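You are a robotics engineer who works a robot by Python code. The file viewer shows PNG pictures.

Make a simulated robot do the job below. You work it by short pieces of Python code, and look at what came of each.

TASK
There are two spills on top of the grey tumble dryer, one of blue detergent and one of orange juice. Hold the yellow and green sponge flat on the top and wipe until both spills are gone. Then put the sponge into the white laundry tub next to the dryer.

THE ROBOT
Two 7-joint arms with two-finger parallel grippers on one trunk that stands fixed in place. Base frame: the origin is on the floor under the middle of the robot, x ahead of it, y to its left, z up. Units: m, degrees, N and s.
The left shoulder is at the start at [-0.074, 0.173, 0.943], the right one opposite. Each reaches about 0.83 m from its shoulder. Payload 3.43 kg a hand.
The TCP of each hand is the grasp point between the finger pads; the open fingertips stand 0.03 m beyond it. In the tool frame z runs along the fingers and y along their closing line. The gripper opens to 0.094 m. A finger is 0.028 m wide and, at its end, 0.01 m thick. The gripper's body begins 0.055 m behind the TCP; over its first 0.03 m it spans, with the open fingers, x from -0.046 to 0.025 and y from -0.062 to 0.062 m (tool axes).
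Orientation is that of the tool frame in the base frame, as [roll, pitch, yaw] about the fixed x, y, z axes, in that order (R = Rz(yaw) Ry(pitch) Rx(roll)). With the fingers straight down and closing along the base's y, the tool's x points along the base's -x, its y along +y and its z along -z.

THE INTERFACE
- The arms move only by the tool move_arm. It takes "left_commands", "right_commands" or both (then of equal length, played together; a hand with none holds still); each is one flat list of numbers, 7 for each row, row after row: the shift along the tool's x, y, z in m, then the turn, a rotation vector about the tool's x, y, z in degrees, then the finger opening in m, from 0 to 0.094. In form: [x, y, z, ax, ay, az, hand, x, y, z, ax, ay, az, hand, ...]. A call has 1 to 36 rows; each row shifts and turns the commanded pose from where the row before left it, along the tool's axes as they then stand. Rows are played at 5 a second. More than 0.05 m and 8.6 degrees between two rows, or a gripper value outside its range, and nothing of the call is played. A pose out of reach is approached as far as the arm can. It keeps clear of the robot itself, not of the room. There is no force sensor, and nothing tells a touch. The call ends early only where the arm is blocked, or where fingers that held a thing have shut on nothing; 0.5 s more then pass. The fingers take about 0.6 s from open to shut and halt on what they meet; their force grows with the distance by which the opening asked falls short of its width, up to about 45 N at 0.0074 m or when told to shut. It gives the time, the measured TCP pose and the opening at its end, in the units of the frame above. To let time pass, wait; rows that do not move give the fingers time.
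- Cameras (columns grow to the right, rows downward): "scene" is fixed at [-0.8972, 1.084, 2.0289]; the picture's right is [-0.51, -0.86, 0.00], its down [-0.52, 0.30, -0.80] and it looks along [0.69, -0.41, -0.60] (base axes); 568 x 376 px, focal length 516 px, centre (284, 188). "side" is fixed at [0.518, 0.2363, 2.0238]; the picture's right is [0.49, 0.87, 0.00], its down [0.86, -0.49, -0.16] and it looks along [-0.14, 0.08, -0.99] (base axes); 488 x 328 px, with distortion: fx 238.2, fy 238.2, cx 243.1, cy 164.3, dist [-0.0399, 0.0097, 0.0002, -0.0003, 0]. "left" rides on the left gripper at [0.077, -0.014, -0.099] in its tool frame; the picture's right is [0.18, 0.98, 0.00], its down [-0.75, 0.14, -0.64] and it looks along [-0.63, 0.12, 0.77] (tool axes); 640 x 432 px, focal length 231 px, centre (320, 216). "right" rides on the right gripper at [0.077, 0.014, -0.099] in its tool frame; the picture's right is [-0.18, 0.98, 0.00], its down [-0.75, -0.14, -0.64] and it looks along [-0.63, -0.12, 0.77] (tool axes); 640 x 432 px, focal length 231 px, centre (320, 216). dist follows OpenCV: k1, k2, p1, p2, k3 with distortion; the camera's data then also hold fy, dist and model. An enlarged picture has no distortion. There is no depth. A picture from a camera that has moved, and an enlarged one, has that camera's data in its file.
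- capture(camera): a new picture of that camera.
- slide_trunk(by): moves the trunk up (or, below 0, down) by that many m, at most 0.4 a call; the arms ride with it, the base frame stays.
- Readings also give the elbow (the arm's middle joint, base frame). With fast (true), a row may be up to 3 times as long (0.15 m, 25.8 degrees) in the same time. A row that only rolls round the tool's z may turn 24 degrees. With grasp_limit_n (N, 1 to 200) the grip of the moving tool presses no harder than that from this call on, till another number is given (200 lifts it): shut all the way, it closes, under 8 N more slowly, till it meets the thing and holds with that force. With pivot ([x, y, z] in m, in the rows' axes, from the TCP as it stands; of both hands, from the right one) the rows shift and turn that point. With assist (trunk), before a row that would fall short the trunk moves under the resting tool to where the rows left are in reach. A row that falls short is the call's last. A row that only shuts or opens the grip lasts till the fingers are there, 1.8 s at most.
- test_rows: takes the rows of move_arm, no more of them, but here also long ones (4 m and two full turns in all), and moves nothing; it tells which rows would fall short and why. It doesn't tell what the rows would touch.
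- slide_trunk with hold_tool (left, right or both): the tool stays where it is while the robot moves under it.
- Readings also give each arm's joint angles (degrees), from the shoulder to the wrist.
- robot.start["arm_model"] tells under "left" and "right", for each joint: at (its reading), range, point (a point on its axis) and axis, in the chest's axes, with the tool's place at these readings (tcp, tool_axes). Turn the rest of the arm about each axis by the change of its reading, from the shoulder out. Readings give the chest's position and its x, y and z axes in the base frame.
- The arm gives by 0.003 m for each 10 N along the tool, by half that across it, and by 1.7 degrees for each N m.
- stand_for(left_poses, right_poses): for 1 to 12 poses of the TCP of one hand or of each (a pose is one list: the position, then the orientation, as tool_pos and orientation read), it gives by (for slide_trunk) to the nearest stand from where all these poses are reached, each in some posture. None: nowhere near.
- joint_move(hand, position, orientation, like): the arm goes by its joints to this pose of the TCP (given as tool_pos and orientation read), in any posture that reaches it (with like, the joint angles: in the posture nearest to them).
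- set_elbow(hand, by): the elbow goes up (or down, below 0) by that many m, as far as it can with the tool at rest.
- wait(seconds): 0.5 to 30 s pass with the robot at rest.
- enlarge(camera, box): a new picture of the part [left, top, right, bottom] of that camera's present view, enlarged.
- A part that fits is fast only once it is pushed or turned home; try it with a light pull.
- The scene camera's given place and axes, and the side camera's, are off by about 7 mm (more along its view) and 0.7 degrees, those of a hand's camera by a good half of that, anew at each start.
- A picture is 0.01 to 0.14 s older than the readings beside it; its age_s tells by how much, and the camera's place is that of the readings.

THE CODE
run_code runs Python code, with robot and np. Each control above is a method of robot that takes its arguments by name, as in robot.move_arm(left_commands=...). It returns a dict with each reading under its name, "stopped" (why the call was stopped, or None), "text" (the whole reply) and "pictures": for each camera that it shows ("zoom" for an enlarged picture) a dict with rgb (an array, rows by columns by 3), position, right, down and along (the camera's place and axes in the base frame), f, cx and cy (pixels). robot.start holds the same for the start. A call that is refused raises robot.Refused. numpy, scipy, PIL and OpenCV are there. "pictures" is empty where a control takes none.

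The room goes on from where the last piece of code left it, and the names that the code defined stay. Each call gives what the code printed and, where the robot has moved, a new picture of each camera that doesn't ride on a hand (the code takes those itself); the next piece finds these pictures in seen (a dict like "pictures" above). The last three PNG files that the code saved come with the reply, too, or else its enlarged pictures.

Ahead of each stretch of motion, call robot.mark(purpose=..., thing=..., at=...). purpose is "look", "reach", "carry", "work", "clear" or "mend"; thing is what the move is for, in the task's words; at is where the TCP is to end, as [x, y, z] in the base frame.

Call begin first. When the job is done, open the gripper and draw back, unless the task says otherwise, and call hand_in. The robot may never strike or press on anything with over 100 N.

Request:
begin()

```text
The code runs in /workdir/runs/start0.
time: 0.0
left_tool_pos: [0.0421, 0.5264, 1.087]
left_orientation: [180.0, -0.1, 180.0]
left_width: 0.0944
left_joint angles: [49.6, -16.2, -16.5, 83.7, -3.1, 89.5, -68.7]
left_elbow: [-0.0638, 0.2477, 1.2586]
right_tool_pos: [0.2967, 0.0142, 1.157]
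right_orientation: [180.0, 0.0, 180.0]
right_width: 0.0942
right_joint angles: [-43.3, 25.1, 11.2, 51.2, -26.8, 112.3, 43.5]
right_elbow: [0.094, -0.1574, 1.2195]
trunk travel left (down, up): [-0.222, 0.114]
chest position: [-0.1029, -0.0002, 0.9486]
chest axes: [[0.9844, 0.0004, -0.1757], [-0.0004, 1.0, 0.0], [0.1757, 0.0001, 0.9844]]
at 0 s; pictures: scene, side
```

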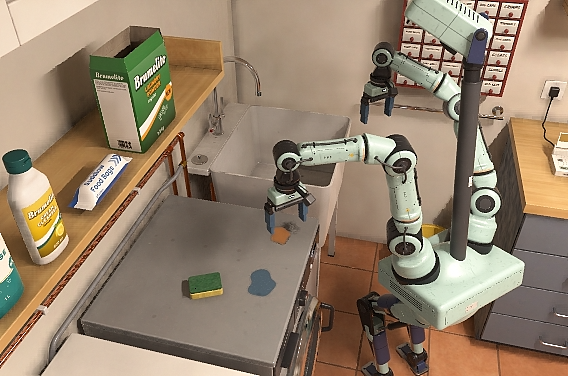

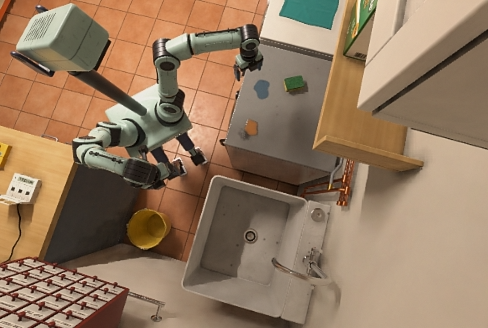

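```python
print(robot.start.keys())
print(robot.start['arm_model'])
for k,v in robot.start['pictures'].items():
    print(k,{a:b for a,b in v.items() if a!='rgb'})
z1=robot.enlarge(camera='scene',box=[160,205,330,318])
z2=robot.enlarge(camera='side',box=[215,50,350,150])
for z in (z1,z2):
    print({a:b for a,b in z['pictures']['zoom'].items() if a!='rgb'}, z['pictures']['zoom']['rgb'].shape)
```

```text
dict_keys(['stopped', 'text', 'time', 'left_tool_pos', 'left_orientation', 'left_width', 'left_joint angles', 'left_elbow', 'right_tool_pos', 'right_orientation', 'right_width', 'right_joint angles', 'right_elbow', 'trunk travel left (down, up)', 'chest position', 'chest axes', 'pictures', 'arm_model'])
{'left': {'at': [49.59, -16.22, -16.46, 83.73, -3.09, 89.49, -68.7], 'range': [[-129.0, 129.0], [-84.0, 118.0], [-147.0, 147.0], [2.0, 147.0], [-164.0, 164.0], [-115.0, 115.0], [-172.0, 172.0]], 'point': [[0.03, 0.1192, -0.1485], [0.03, 0.1734, 0.0], [0.0125, 0.186, 0.0943], [-0.0148, 0.248, 0.3125], [0.0115, 0.3377, 0.3523], [0.0842, 0.5262, 0.3635], [0.0965, 0.5262, 0.2945]], 'axis': [[0.0, 0.3429, 0.9394], [-0.7614, 0.609, -0.2223], [0.1811, -0.1295, -0.9749], [-0.9065, 0.3624, -0.2165], [-0.3593, -0.9316, -0.055], [-0.9172, 0.3634, -0.1637], [-0.1757, 0.0, 0.9845]], 'slides': [False, False, False, False, False, False, False], 'tcp': [0.1202, 0.5262, 0.1616], 'tool_axes': [[-0.9845, 0.0001, -0.1757], [0.0001, 1.0, 0.0], [0.1757, 0.0, -0.9845]]}, 'right': {'at': [-43.32, 25.08, 11.18, 51.21, -26.81, 112.31, 43.52], 'range': [[-129.0, 129.0], [-84.0, 118.0], [-147.0, 147.0], [2.0, 147.0], [-164.0, 164.0], [-115.0, 115.0], [-172.0, 172.0]], 'point': [[0.03, -0.1192, -0.1485], [0.03, -0.1734, 0.0], [0.0598, -0.1771, 0.0919], [0.1477, -0.1554, 0.3017], [0.2013, -0.1146, 0.3778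], [0.3214, 0.0144, 0.4773], [0.3337, 0.0143, 0.4084]], 'axis': [[0.0, 0.3429, -0.9394], [-0.686, 0.6835, 0.2495], [0.3084, -0.0374, 0.9505], [-0.8008, 0.5292, 0.2806], [0.5935, 0.6373, 0.4916], [-0.6781, 0.7249, -0.1213], [0.1759, -0.0002, -0.9844]], 'slides': [False, False, False, False, False, False, False], 'tcp': [0.3574, 0.0143, 0.2755], 'tool_axes': [[-0.9844, -0.0002, -0.1759], [-0.0002, 1.0, -0.0002], [0.1759, -0.0002, -0.9844]]}}
scene {'position': array([-0.8972,  1.084 ,  2.0289]), 'right': array([-0.5069, -0.862 ,  0.    ]), 'down': array([-0.5181,  0.3047, -0.7992]), 'along': array([ 0.6889, -0.4052, -0.601 ]), 'f': 516.5, 'cx': 284.0, 'cy': 188.0, 'age_s': 0.046}
right {'position': array([0.2222, 0.0274, 1.2558]), 'right': array([ 1.834e-01,  9.830e-01, -9.000e-04]), 'down': array([ 0.754 , -0.1401,  0.6419]), 'along': array([ 0.6308, -0.1183, -0.7669]), 'f': 231.3, 'cx': 320.0, 'cy': 216.0, 'age_s': 0.05}
left {'position': array([-0.0351,  0.5111,  1.1865]), 'right': array([-1.839e-01,  9.830e-01, -1.000e-04]), 'down': array([0.7543, 0.1412, 0.6412]), 'along': array([ 0.6303,  0.1177, -0.7674]), 'f': 231.3, 'cx': 320.0, 'cy': 216.0, 'age_s': 0.03}
side {'position': array([0.518 , 0.2363, 2.0238]), 'right': array([0.4935, 0.8697, 0.    ]), 'down': array([ 0.8587, -0.4873, -0.1587]), 'along': array([-0.1381,  0.0783, -0.9873]), 'f': 238.2, 'cx': 243.1, 'cy': 164.3, 'fy': 238.2, 'dist': array([-0.0399,  0.0097,  0.0002, -0.0003,  0.    ]), 'model': 'radial', 'age_s': 0.04}
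{'position': array([-0.8972,  1.084 ,  2.0289]), 'right': array([-0.5069, -0.862 ,  0.    ]), 'down': array([-0.5181,  0.3047, -0.7992]), 'along': array([ 0.6889, -0.4052, -0.601 ]), 'f': 1718.7, 'cx': 413.8, 'cy': -56.6, 'age_s': 0.046} (376, 568, 3)
{'position': array([0.518 , 0.2363, 2.0238]), 'right': array([0.4935, 0.8697, 0.    ]), 'down': array([ 0.8587, -0.4873, -0.1587]), 'along': array([-0.1381,  0.0783, -0.9873]), 'f': 765.5, 'cx': 114.8, 'cy': 373.3, 'age_s': 0.04} (327, 488, 3)
at 0 s; pictures: 002_zoom.png, 003_zoom.png
```

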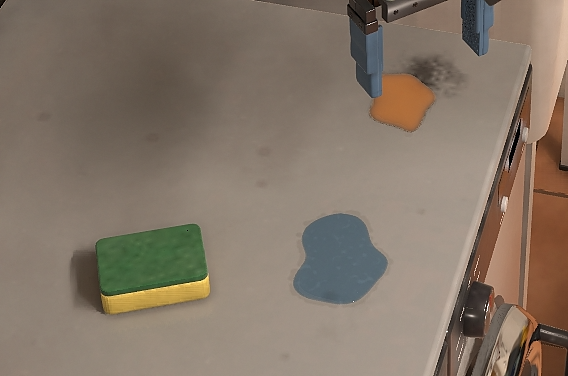

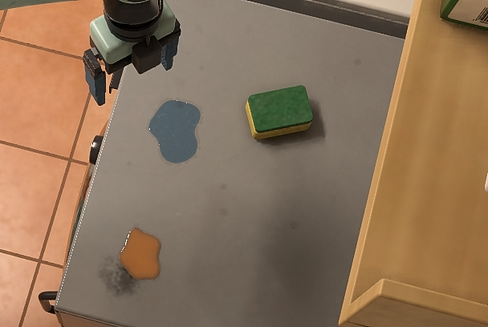

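```python
from PIL import Image
import cv2
def save(p,n,s=1):
    im=Image.fromarray(p['rgb'])
    if s!=1: im=im.resize((int(im.width*s),int(im.height*s)),Image.LANCZOS)
    im.save(n)
Z1=z1['pictures']['zoom'];Z2=z2['pictures']['zoom']
L0=robot.capture(camera='left')['pictures']['left']
R0=robot.capture(camera='right')['pictures']['right']
save(L0,'L0.png',1.5);save(R0,'R0.png',1.5)
save(robot.start['pictures']['side'],'side.png',2.5)
```

```text
at 0 s; pictures: L0.png, R0.png, side.png
```

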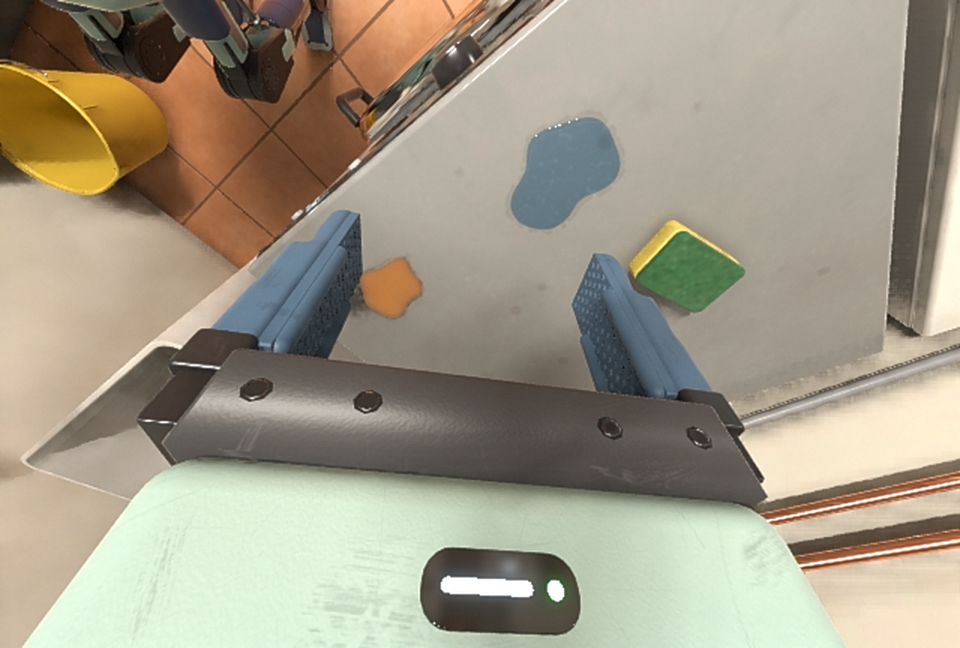

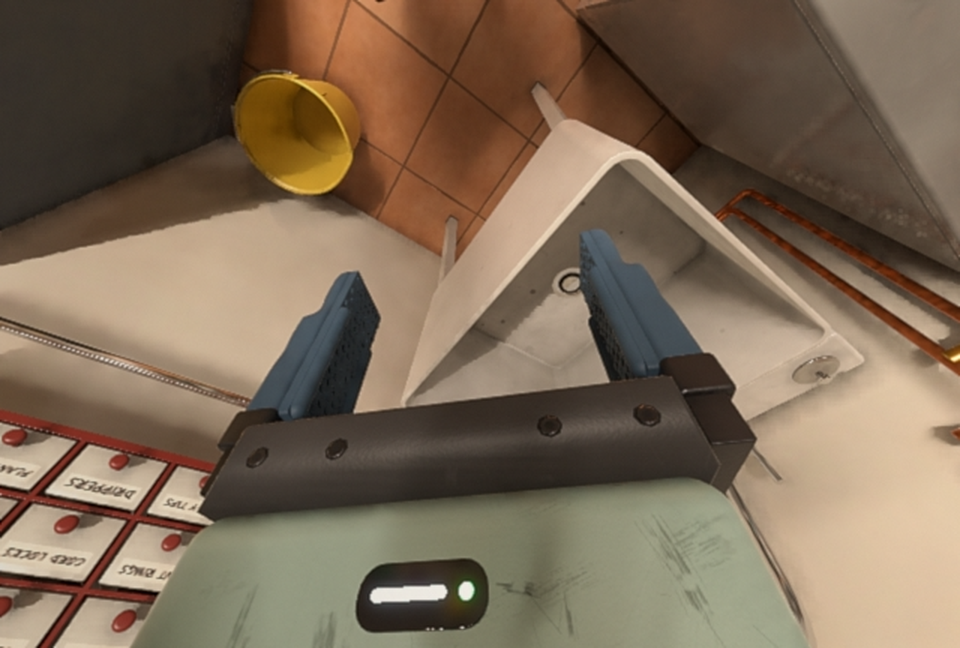

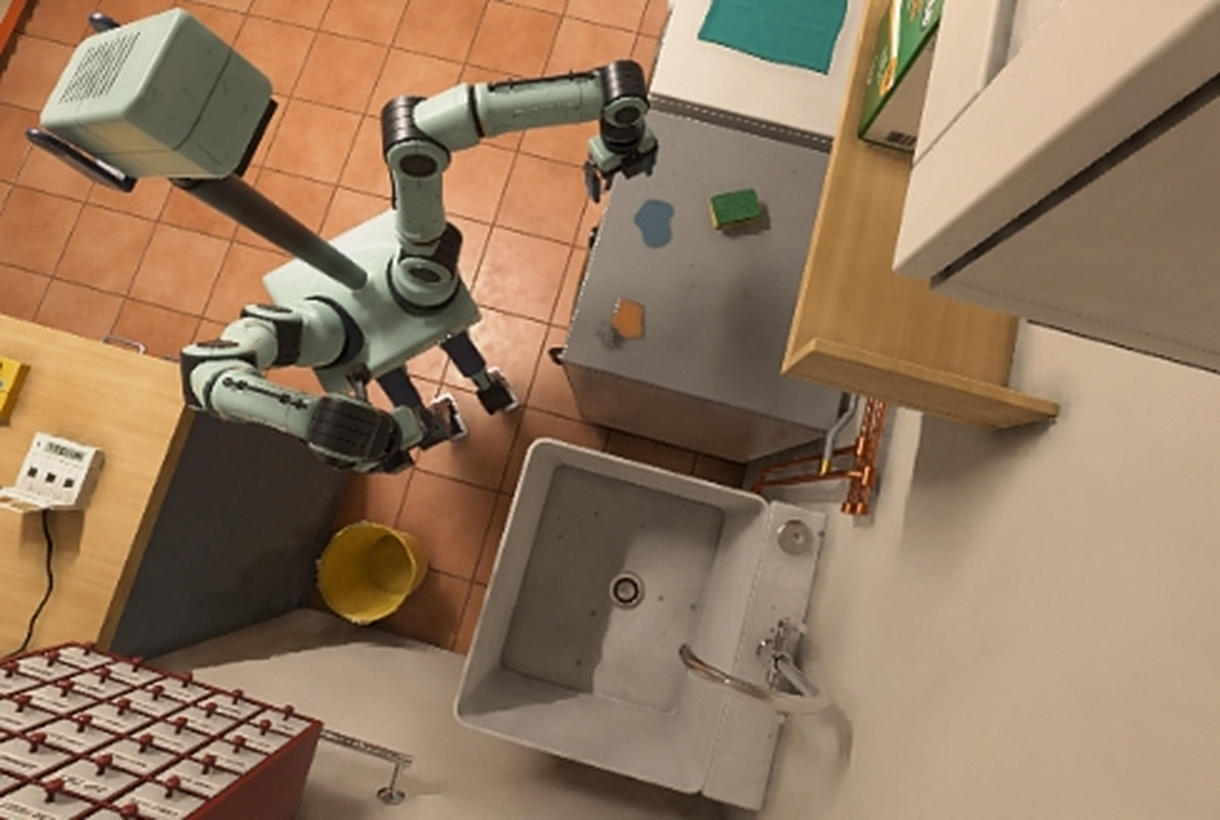

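```python
A=robot.enlarge(camera='scene',box=[160,255,254,317])['pictures']['zoom']
B=robot.enlarge(camera='side',box=[254,57,335,111])['pictures']['zoom']
C=robot.enlarge(camera='left',box=[395,132,525,220])['pictures']['zoom']
save(A,'A.png',2);save(B,'B.png',2);save(C,'C.png',2)
for p in (A,B,C): print(p['rgb'].shape,{a:b for a,b in p.items() if a!='rgb'})
```

```text
(376, 568, 3) {'position': array([-0.8972,  1.084 ,  2.0289]), 'right': array([-0.5069, -0.862 ,  0.    ]), 'down': array([-0.5181,  0.3047, -0.7992]), 'along': array([ 0.6889, -0.4052, -0.601 ]), 'f': 3121.1, 'cx': 749.3, 'cy': -404.2, 'age_s': 0.046}
(327, 488, 3) {'position': array([0.518 , 0.2363, 2.0238]), 'right': array([0.4935, 0.8697, 0.    ]), 'down': array([ 0.8587, -0.4873, -0.1587]), 'along': array([-0.1381,  0.0783, -0.9873]), 'f': 1407.3, 'cx': -63.6, 'cy': 642.9, 'age_s': 0.04}
(432, 640, 3) {'position': array([-0.0351,  0.5111,  1.1865]), 'right': array([-1.839e-01,  9.830e-01, -1.000e-04]), 'down': array([0.7543, 0.1412, 0.6412]), 'along': array([ 0.6303,  0.1177, -0.7674]), 'f': 1135.7, 'cx': -367.3, 'cy': 412.4, 'age_s': 0.03}
at 0 s; pictures: A.png, B.png, C.png
```

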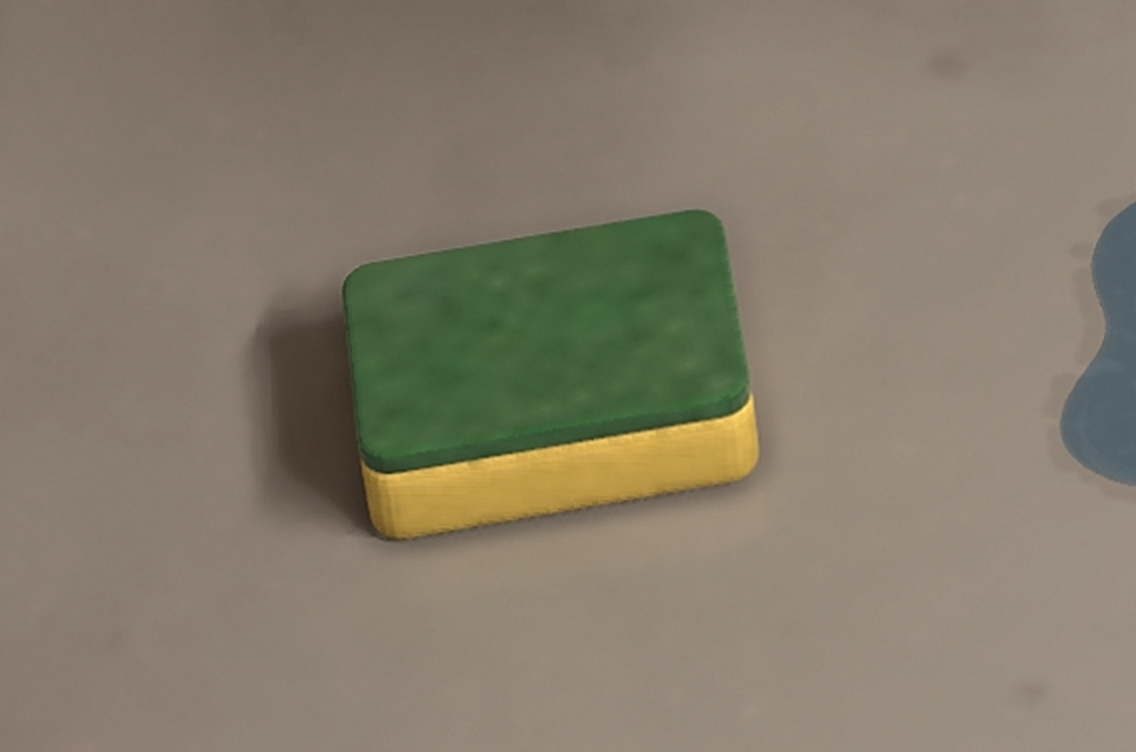

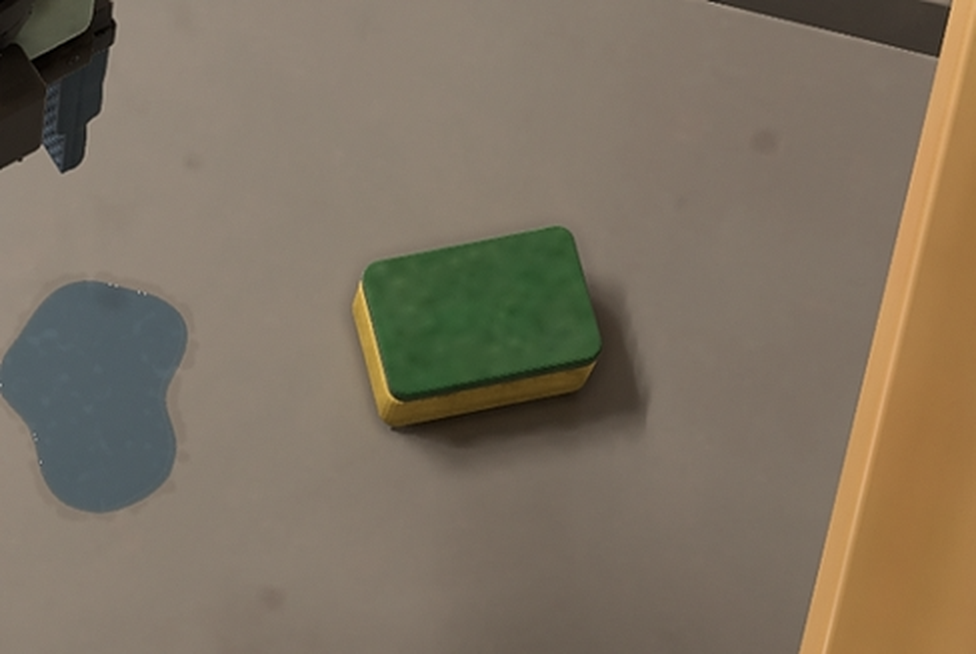

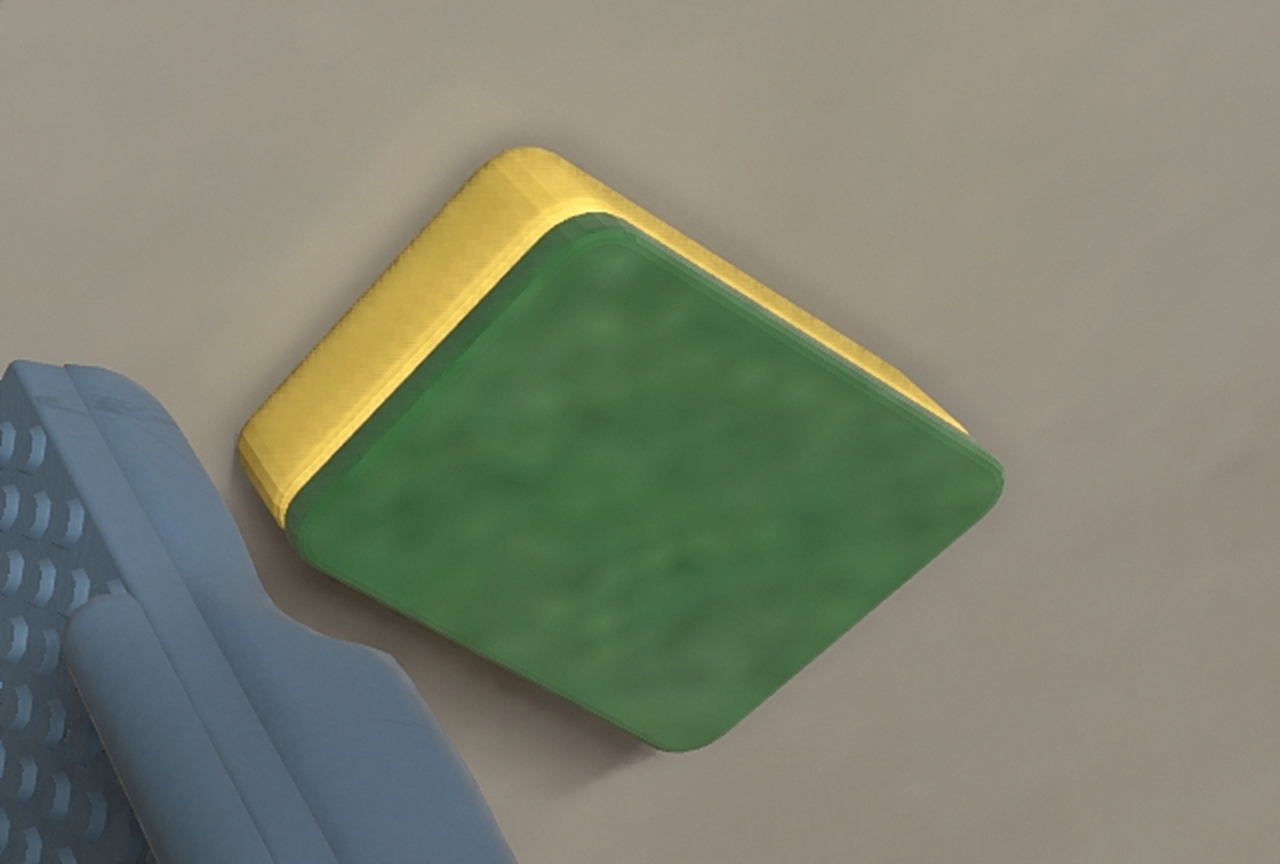

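```python
np.set_printoptions(precision=4,suppress=True)
def ray(p,u,v):
    x=(u-p['cx'])/p['f'];y=(v-p['cy'])/p.get('fy',p['f'])
    if 'dist' in p:
        q=cv2.undistortPoints(np.array([[[x,y]]],float),np.eye(3),np.array(p['dist']))[0,0];x,y=q
    d=np.array(p['along'])+x*np.array(p['right'])+y*np.array(p['down'])
    return np.array(p['position']),d/np.linalg.norm(d)
def tri(rs):
    M=np.zeros((3,3));b=np.zeros(3)
    for o,d in rs:
        P=np.eye(3)-np.outer(d,d);M+=P;b+=P@o
    X=np.linalg.solve(M,b)
    return X,np.array([np.linalg.norm(np.cross(X-o,d)) for o,d in rs])
def onz(p,u,v,z):
    o,d=ray(p,u,v);return o+d*(z-o[2])/d[2]
def proj(p,X):
    d=np.array(X)-p['position'];z=d@p['along'];x=d@p['right']/z;y=d@p['down']/z
    if 'dist' in p:
        k1,k2,p1,p2,k3=p['dist'];r=x*x+y*y;s=1+k1*r+k2*r*r
        x,y=x*s+2*p1*x*y+p2*(r+2*x*x),y*s+p1*(r+2*y*y)+2*p2*x*y
    return np.stack([p['cx']+p['f']*x,p['cy']+p.get('fy',p['f'])*y],-1)
a=[(338,268),(718,203),(752,395),(362,462)]
b=[(606,354),(392,397),(360,264),(570,222)]
c=[(688,768),(282,545),(595,222),(1020,475)]
cs=[]
for i in range(4):
    rs=[ray(A,a[i][0]/2,a[i][1]/2),ray(B,b[i][0]/2,b[i][1]/2),ray(C,c[i][0]/2,c[i][1]/2)]
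    X,e=tri(rs);cs.append(X);print(X,e, tri(rs[:2])[0],tri(rs[1:])[0],tri(rs[::2])[0])
cs=np.array(cs)
print([np.linalg.norm(cs[i]-cs[(i+1)%4]) for i in range(4)],cs.mean(0))
def mask(p,kind):
    hsv=cv2.cvtColor(cv2.GaussianBlur(p['rgb'],(3,3),0),cv2.COLOR_RGB2HSV).astype(int);h,s,v=hsv[...,0],hsv[...,1],hsv[...,2]
    if kind=='blue': return ((h>90)&(h<115)&(s>40)).astype(np.uint8)
    if kind=='orange': return ((h>8)&(h<19)&(s>110)).astype(np.uint8)
    if kind=='green': return ((h>40)&(h<85)&(s>60)).astype(np.uint8)
def blob(p,kind,seed):
    m=mask(p,kind);n,l=cv2.connectedComponents(m);k=l[seed[1],seed[0]];assert k>0
    mm=(l==k).astype(np.uint8)
    ct=max(cv2.findContours(mm,cv2.RETR_EXTERNAL,cv2.CHAIN_APPROX_NONE)[0],key=len)[:,0,:]+0.5
    M=cv2.moments(ct.astype(np.float32));return np.array([M['m10']/M['m00'],M['m01']/M['m00']]),ct
bl=[blob(Z1,'blue',(340,260)),blob(Z2,'blue',(175,130)),blob(L0,'blue',(376,114))]
og=[blob(Z1,'orange',(405,100)),blob(Z2,'orange',(141,255)),blob(L0,'orange',(262,192))]
for s in (bl,og):
    rs=[ray(p,*q[0]) for p,q in zip((Z1,Z2,L0),s)]
    print(tri(rs), tri(rs[:2])[0],tri(rs[1:])[0],tri(rs[::2])[0])
```

```text
[0.1609 0.7928 0.8937] [0.0067 0.0069 0.0096] [0.1639 0.7929 0.9015] [0.16   0.8034 0.8782] [0.158  0.7885 0.8948]
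[0.1318 0.7033 0.8953] [0.0066 0.0064 0.0096] [0.1358 0.7036 0.902 ] [0.1305 0.712  0.8786] [0.1274 0.6996 0.8988]
[0.0729 0.7221 0.8949] [0.005  0.0072 0.0085] [0.0761 0.7232 0.9005] [0.0707 0.7322 0.8773] [0.0699 0.7179 0.8969]
[0.1007 0.8111 0.8928] [0.0064 0.0078 0.0101] [0.1041 0.8117 0.9004] [0.0984 0.8249 0.8738] [0.0979 0.8063 0.8939]
[np.float64(0.09412502241860538), np.float64(0.06190536643283714), np.float64(0.09332533295760463), np.float64(0.06297296922949969)] [0.1166 0.7573 0.8942]
(array([0.0525, 0.6047, 0.8666]), array([0.0055, 0.0083, 0.01  ])) [0.0582 0.6052 0.8699] [0.0493 0.613  0.8417] [0.0446 0.6021 0.8768]
(array([0.2083, 0.4517, 0.8633]), array([0.0088, 0.0076, 0.0093])) [0.2124 0.451  0.8705] [0.2084 0.4552 0.8502] [0.1753 0.4617 0.9004]
at 0 s; pictures: none, as the robot has not moved
```

```python
T1=robot.enlarge(camera='scene',box=[170,40,400,215])['pictures']['zoom']
T2=robot.enlarge(camera='side',box=[140,160,390,328])['pictures']['zoom']
T3=robot.enlarge(camera='right',box=[250,50,600,286])['pictures']['zoom']
save(T1,'A.png',2);save(T2,'B.png',2);save(T3,'C.png',2)
for p in (T1,T2,T3): print(p['rgb'].shape)
```

```text
(376, 568, 3)
(327, 488, 3)
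(432, 640, 3)
at 0 s; pictures: A.png, B.png, C.png
```

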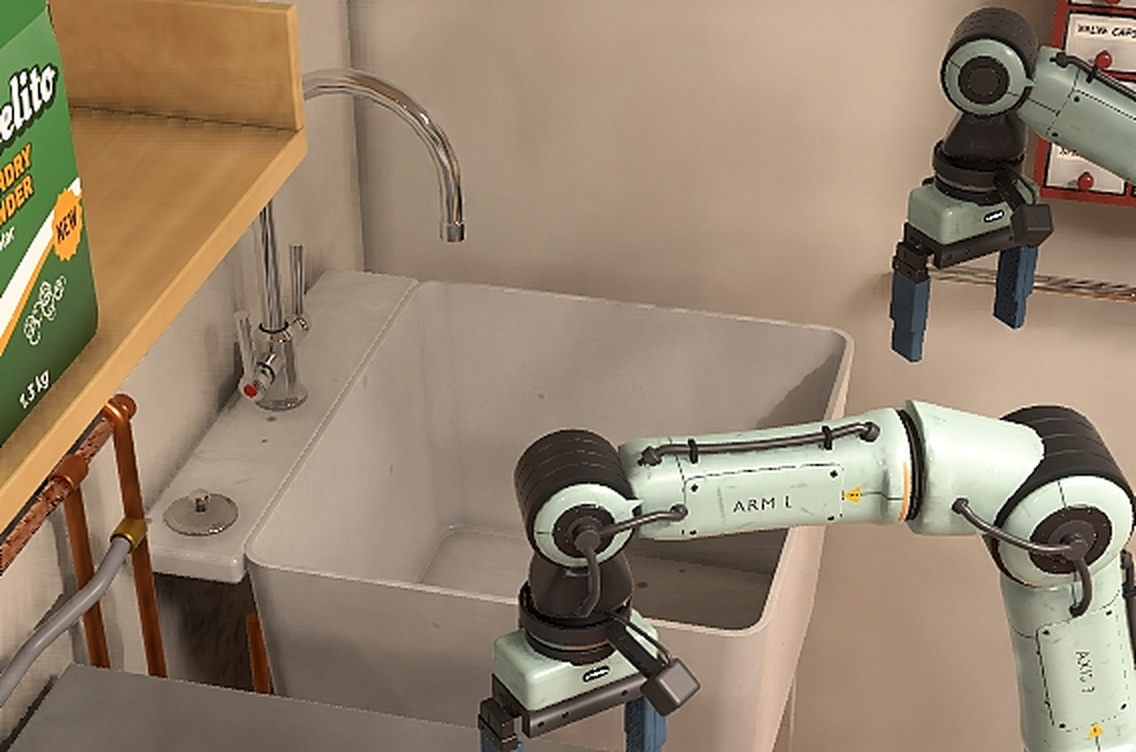

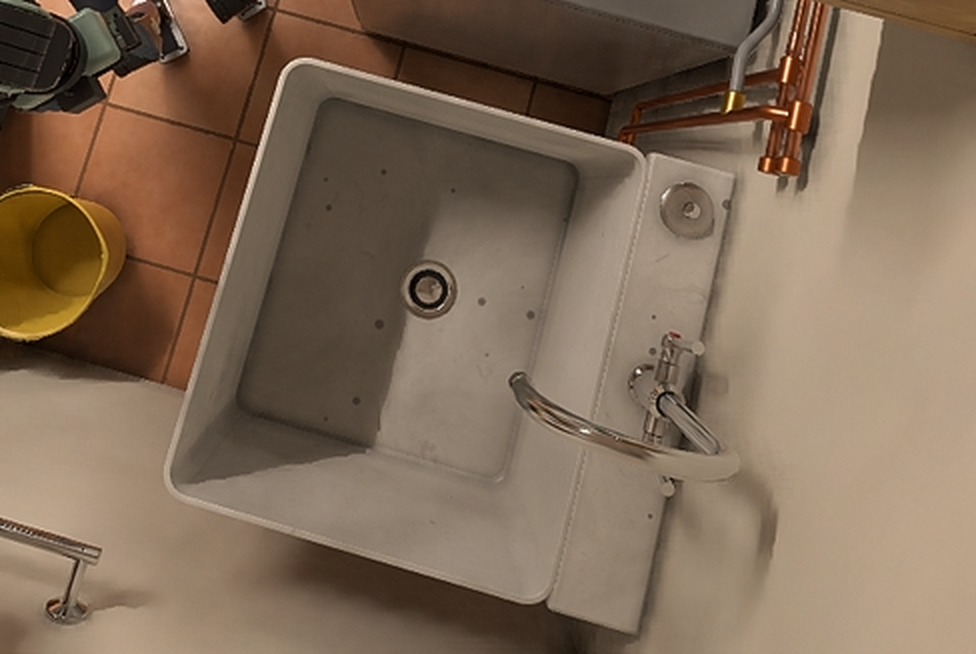

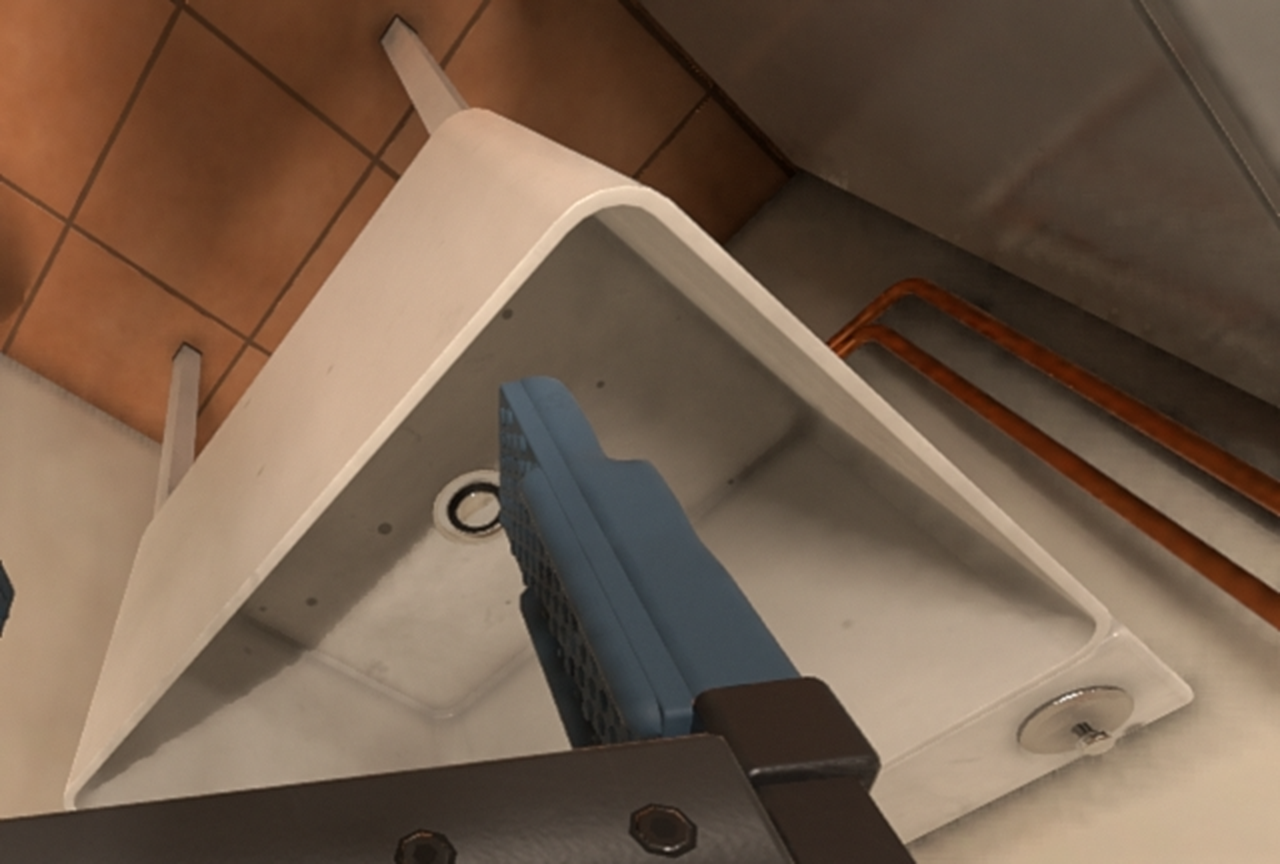

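```python
S0=robot.start['pictures']['side'];Sc0=robot.start['pictures']['scene']
def t(*obs):
    return tri([ray(p,u/s,v/s) for p,u,v,s in obs])
print('near rim corner',t((T1,757,629,2),(T2,291,64,2),(T3,622,194,2)))
print('back near corner',t((T1,250,556,2),(T2,641,154,2),(T3,1103,625,2)))
print('front far',t((T1,848,334,2),(T2,172,492,2),(T3,70,800,2)))
print('back far',t((T1,424,283,2),(T2,541,599,2)))
print('drain',t((T2,429,289,2),(T3,479,507,2)))
print('spot',t((T2,379,324,2),(T3,385,528,2),(T1,642,584,2)))
print('spot',t((T2,356,401,2),(T3,312,601,2),(T1,682,570,2)))
print('spot',t((T2,329,208,2),(T3,507,314,2)))
print('spot',t((T2,384,172,2),(T3,600,384,2)))
print('plug',t((T2,692,208,2),(T3,1098,741,2),(T1,199,494,2)))
print('tap tip',t((T2,517,380,2),(T1,453,238,2)))
print('shelf corner',t((S0,783,372,2.5),(T1,304,140,2)))
print('shelf end top',t((S0,812,345,2.5),(T1,293,5,2)))
print('dryer corner',t((Z1,529,45,1),(Z2,55,308,1)))
for uv in [(325,100),(578,165),(500,482),(238,405)]: print('tub floor',onz(T2,uv[0]/2,uv[1]/2,0.55))
for uv in [(562,360),(655,108),(828,150),(835,432)]: print('dryer',onz(S0,uv[0]/2.5,uv[1]/2.5,0.865))
for s in (bl,og):
    for p,q in zip((Z1,Z2,L0),s):
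        P=np.array([onz(p,u,v,0.865) for u,v in q[1]]);print(P.min(0),P.max(0))
```

```text
near rim corner (array([0.342 , 0.1653, 0.879 ]), array([0.0045, 0.0099, 0.0066]))
back near corner (array([0.6643, 0.494 , 0.8675]), array([0.0122, 0.0121, 0.015 ]))
front far (array([ 0.7155, -0.2035,  0.8715]), array([0.0151, 0.012 , 0.0137]))
back far (array([1.0273, 0.1296, 0.8945]), array([0.0023, 0.0023]))
drain (array([0.7168, 0.1685, 0.5427]), array([0.0088, 0.0088]))
spot (array([0.6857, 0.0697, 0.6568]), array([0.0308, 0.0322, 0.0242]))
spot (array([ 0.7717, -0.0183,  0.608 ]), array([0.03  , 0.0115, 0.0276]))
spot (array([0.504 , 0.1369, 0.6477]), array([0.0344, 0.0344]))
spot (array([0.5175, 0.2102, 0.7118]), array([0.0026, 0.0026]))
plug (array([0.7476, 0.5073, 0.8924]), array([0.0126, 0.0144, 0.0116]))
tap tip (array([0.7583, 0.2301, 1.0905]), array([0.001, 0.001]))
shelf corner (array([0.4848, 0.4883, 1.3532]), array([0., 0.]))
shelf end top (array([0.4811, 0.4902, 1.455 ]), array([0.0003, 0.0003]))
dryer corner (array([0.2197, 0.2937, 0.8713]), array([0.0047, 0.0047]))
tub floor [0.3709 0.1777 0.55  ]
tub floor [0.6636 0.4818 0.55  ]
tub floor [1.0129 0.1295 0.55  ]
tub floor [ 0.717  -0.1662  0.55  ]
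dryer [0.2214 0.2994 0.865 ]
dryer [-0.1724  0.7461  0.865 ]
dryer [0.0958 1.0203 0.865 ]
dryer [0.6139 0.6969 0.865 ]
[0.0123 0.5595 0.865 ] [0.1124 0.6473 0.865 ]
[0.0126 0.5743 0.865 ] [0.1068 0.6563 0.865 ]
[0.0008 0.5637 0.865 ] [0.0969 0.6466 0.865 ]
[0.1735 0.4101 0.865 ] [0.2584 0.4799 0.865 ]
[0.1702 0.4235 0.865 ] [0.2553 0.4929 0.865 ]
[0.1566 0.4222 0.865 ] [0.2365 0.4865 0.865 ]
at 0 s; pictures: none, as the robot has not moved
```

```python
from scipy.spatial.transform import Rotation as Rot
from PIL import ImageDraw
def Rm(o): return Rot.from_euler('xyz',o,degrees=True).as_matrix()
G1=robot.enlarge(camera='scene',box=[240,175,334,237])['pictures']['zoom']
G2=robot.enlarge(camera='scene',box=[330,70,424,132])['pictures']['zoom']
G3=robot.enlarge(camera='side',box=[210,35,291,89])['pictures']['zoom']
st=robot.start
def overlay(p,pts,n,s=2):
    im=Image.fromarray(p['rgb']);im=im.resize((int(im.width*s),int(im.height*s)),Image.LANCZOS);d=ImageDraw.Draw(im)
    for X in pts:
        u,v=proj(p,X)*s;d.ellipse([u-2,v-2,u+2,v+2],fill='red')
    im.save(n)
def tips(h,r=None):
    r=r or st
    P=np.array(r[h+'_tool_pos']);R=Rm(r[h+'_orientation']);w=r[h+'_width']/2
    return [P+R@np.array([x,sg*y,0.03]) for sg in(1,-1) for y in (w,w+0.01) for x in(-.014,.014)]
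overlay(G1,tips('left'),'A.png');overlay(G2,tips('right'),'B.png');overlay(G3,tips('left'),'C.png')
```

```text
at 0 s; pictures: A.png, B.png, C.png
```

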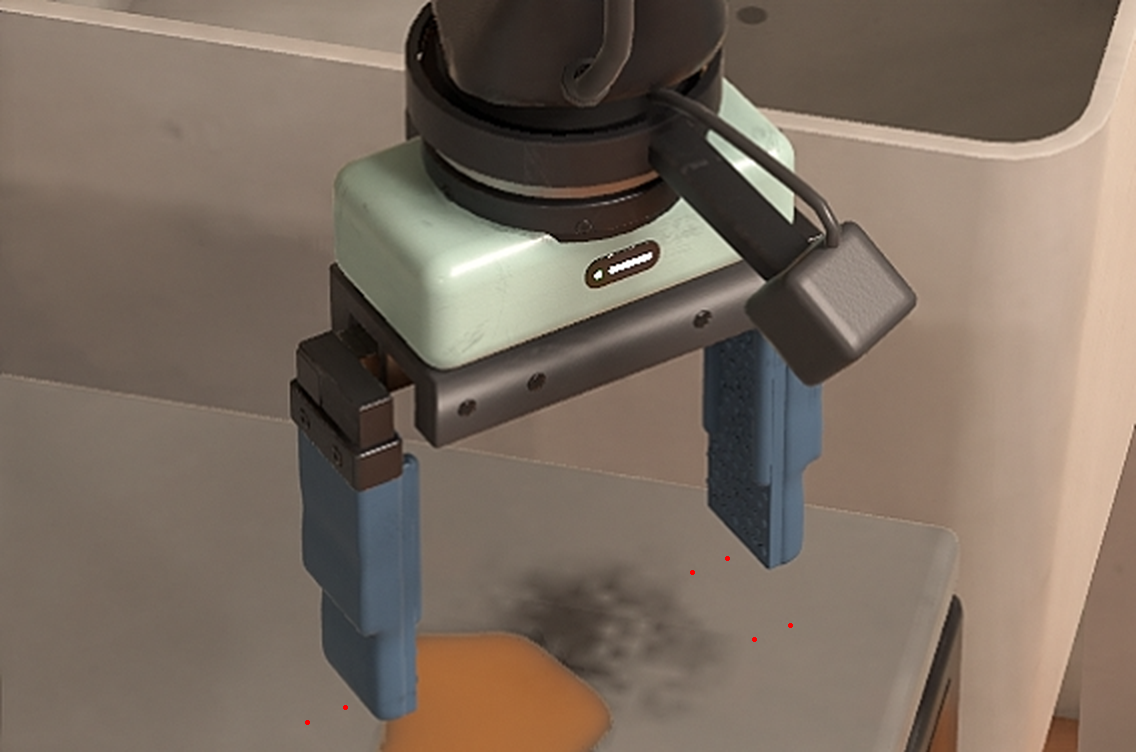

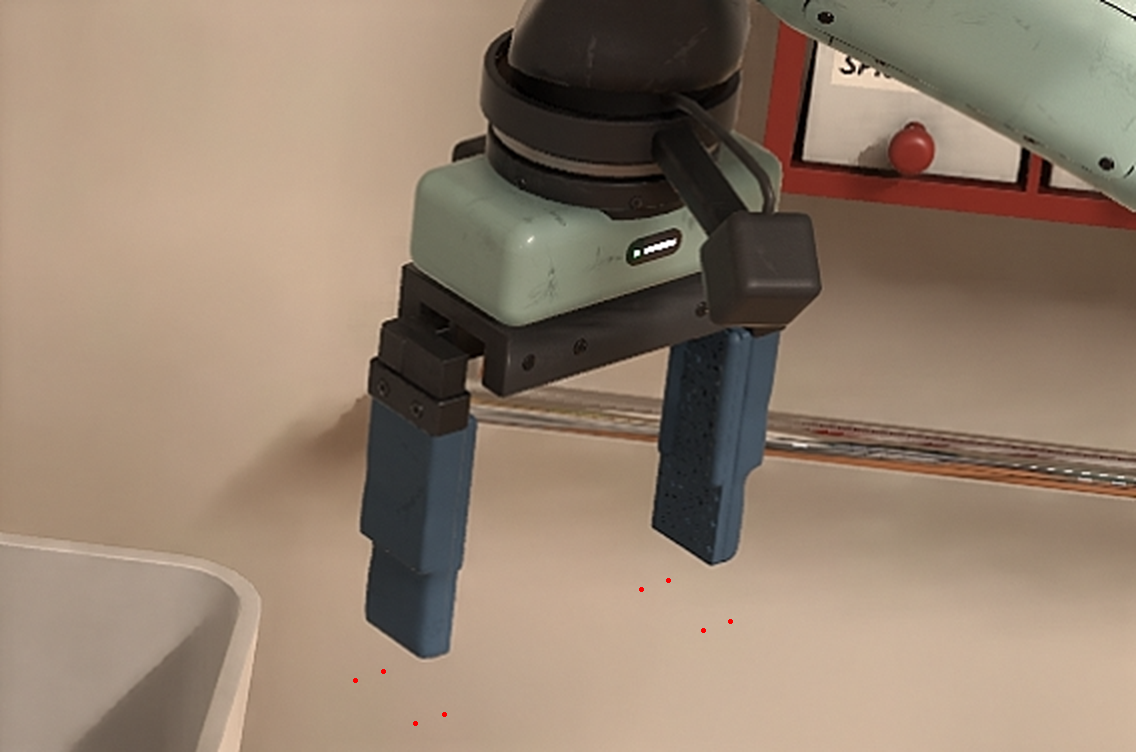

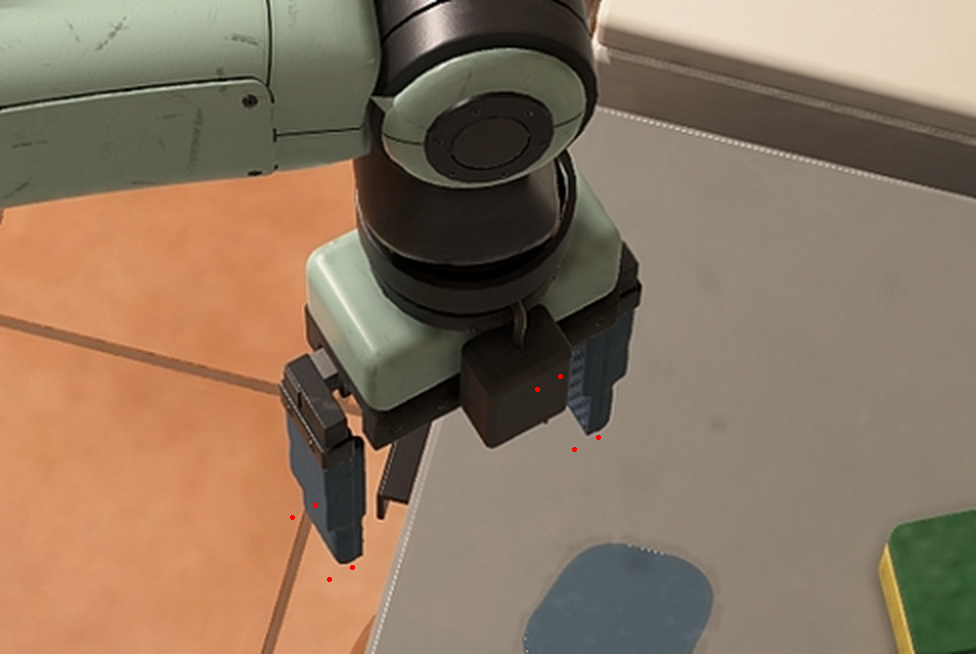

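```python
H1=robot.enlarge(camera='left',box=[200,100,440,262])['pictures']['zoom']
H2=robot.enlarge(camera='right',box=[200,100,440,262])['pictures']['zoom']
overlay(H1,tips('left'),'A.png');overlay(H2,tips('right'),'B.png')
H3=robot.enlarge(camera='left',box=[300,30,620,246])['pictures']['zoom']
save(H3,'C.png',2)
```

```text
at 0 s; pictures: A.png, B.png, C.png
```

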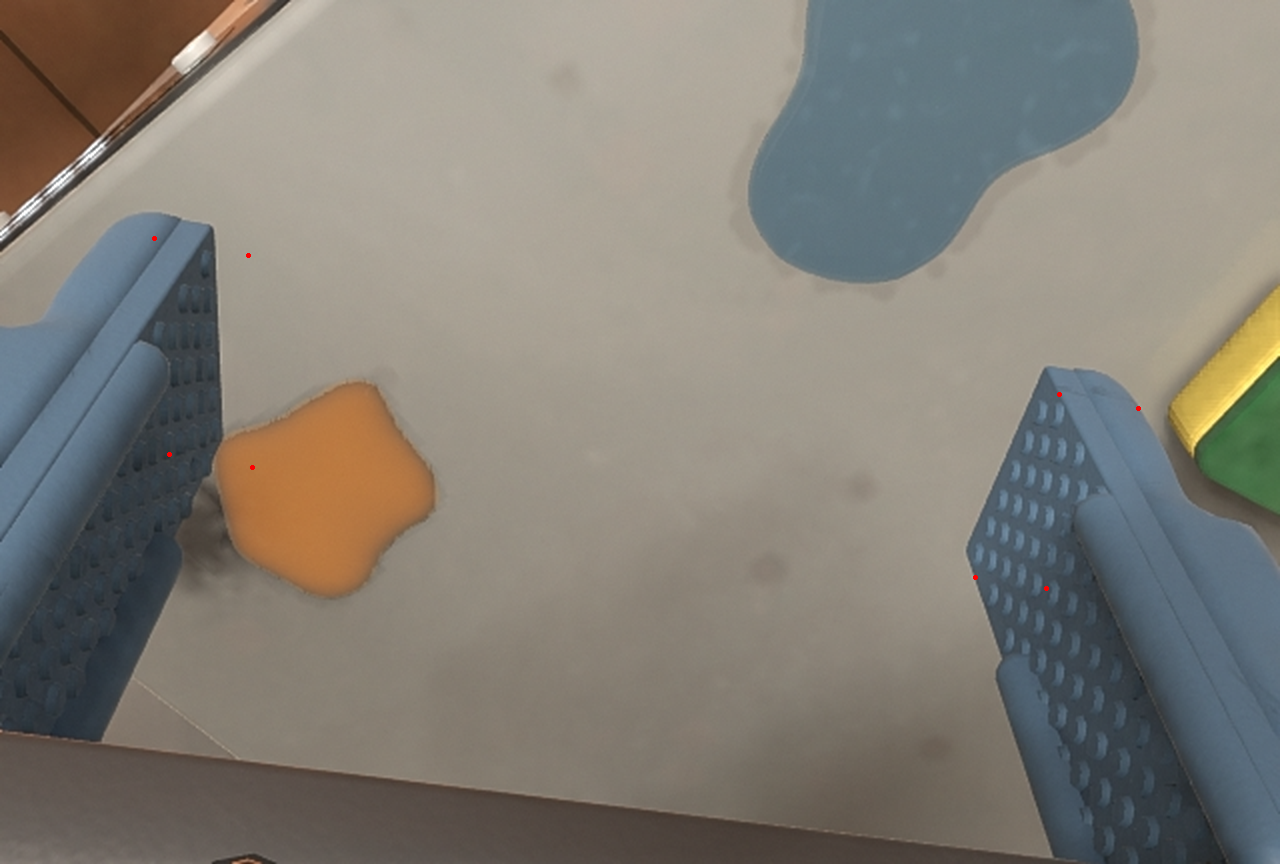

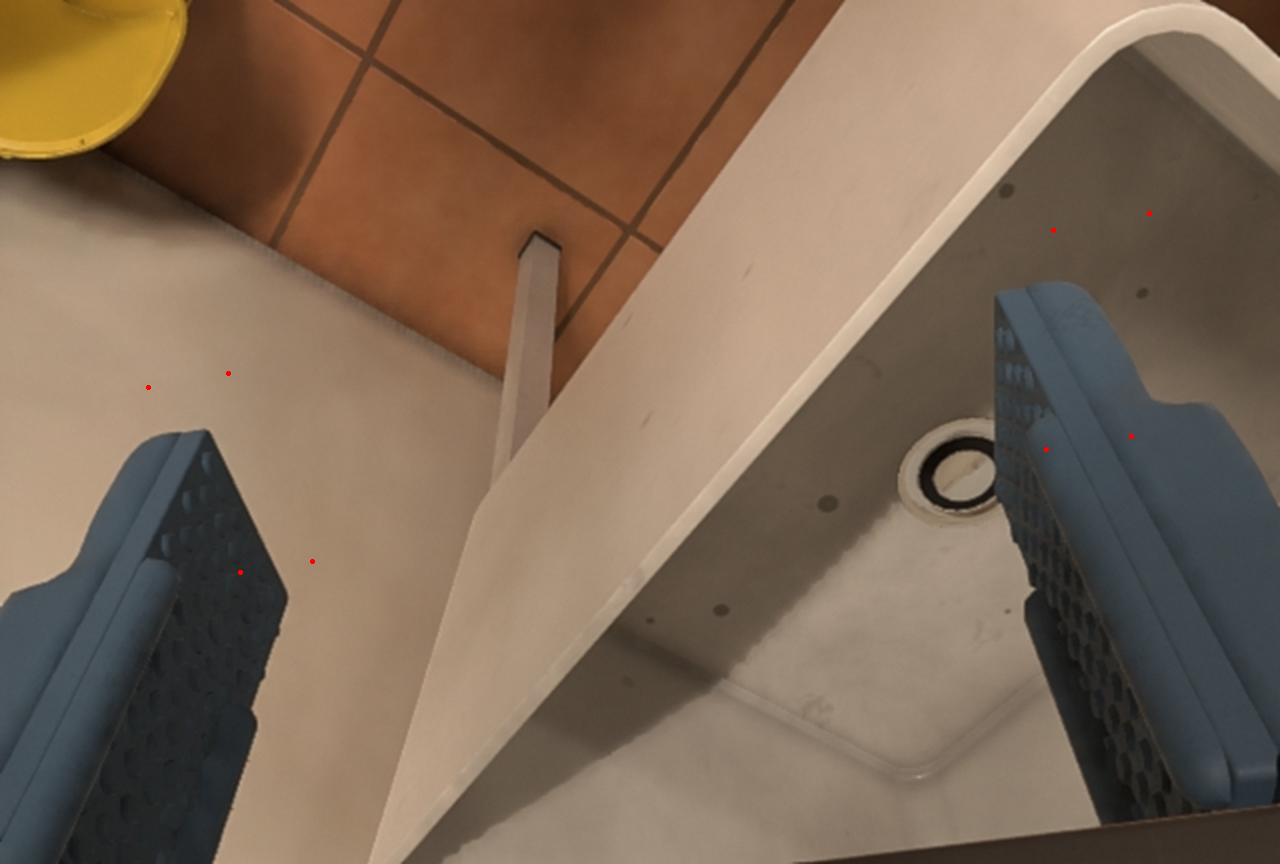

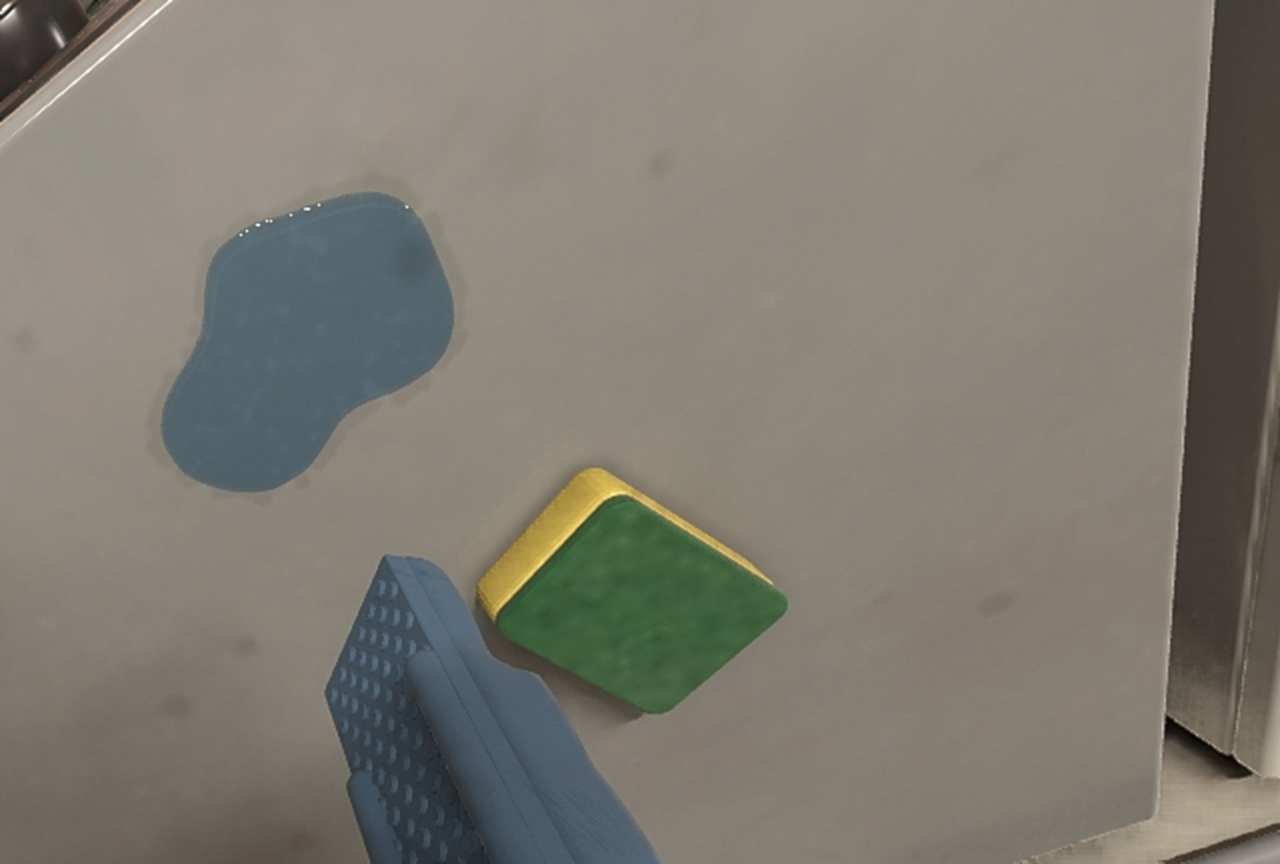

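```python
save(Z1,'A.png',2);save(Z2,'B.png',2.5)
F1=robot.enlarge(camera='side',box=[110,130,310,264])['pictures']['zoom'];save(F1,'C.png',2.5)
```

```text
at 0 s; pictures: A.png, B.png, C.png
```

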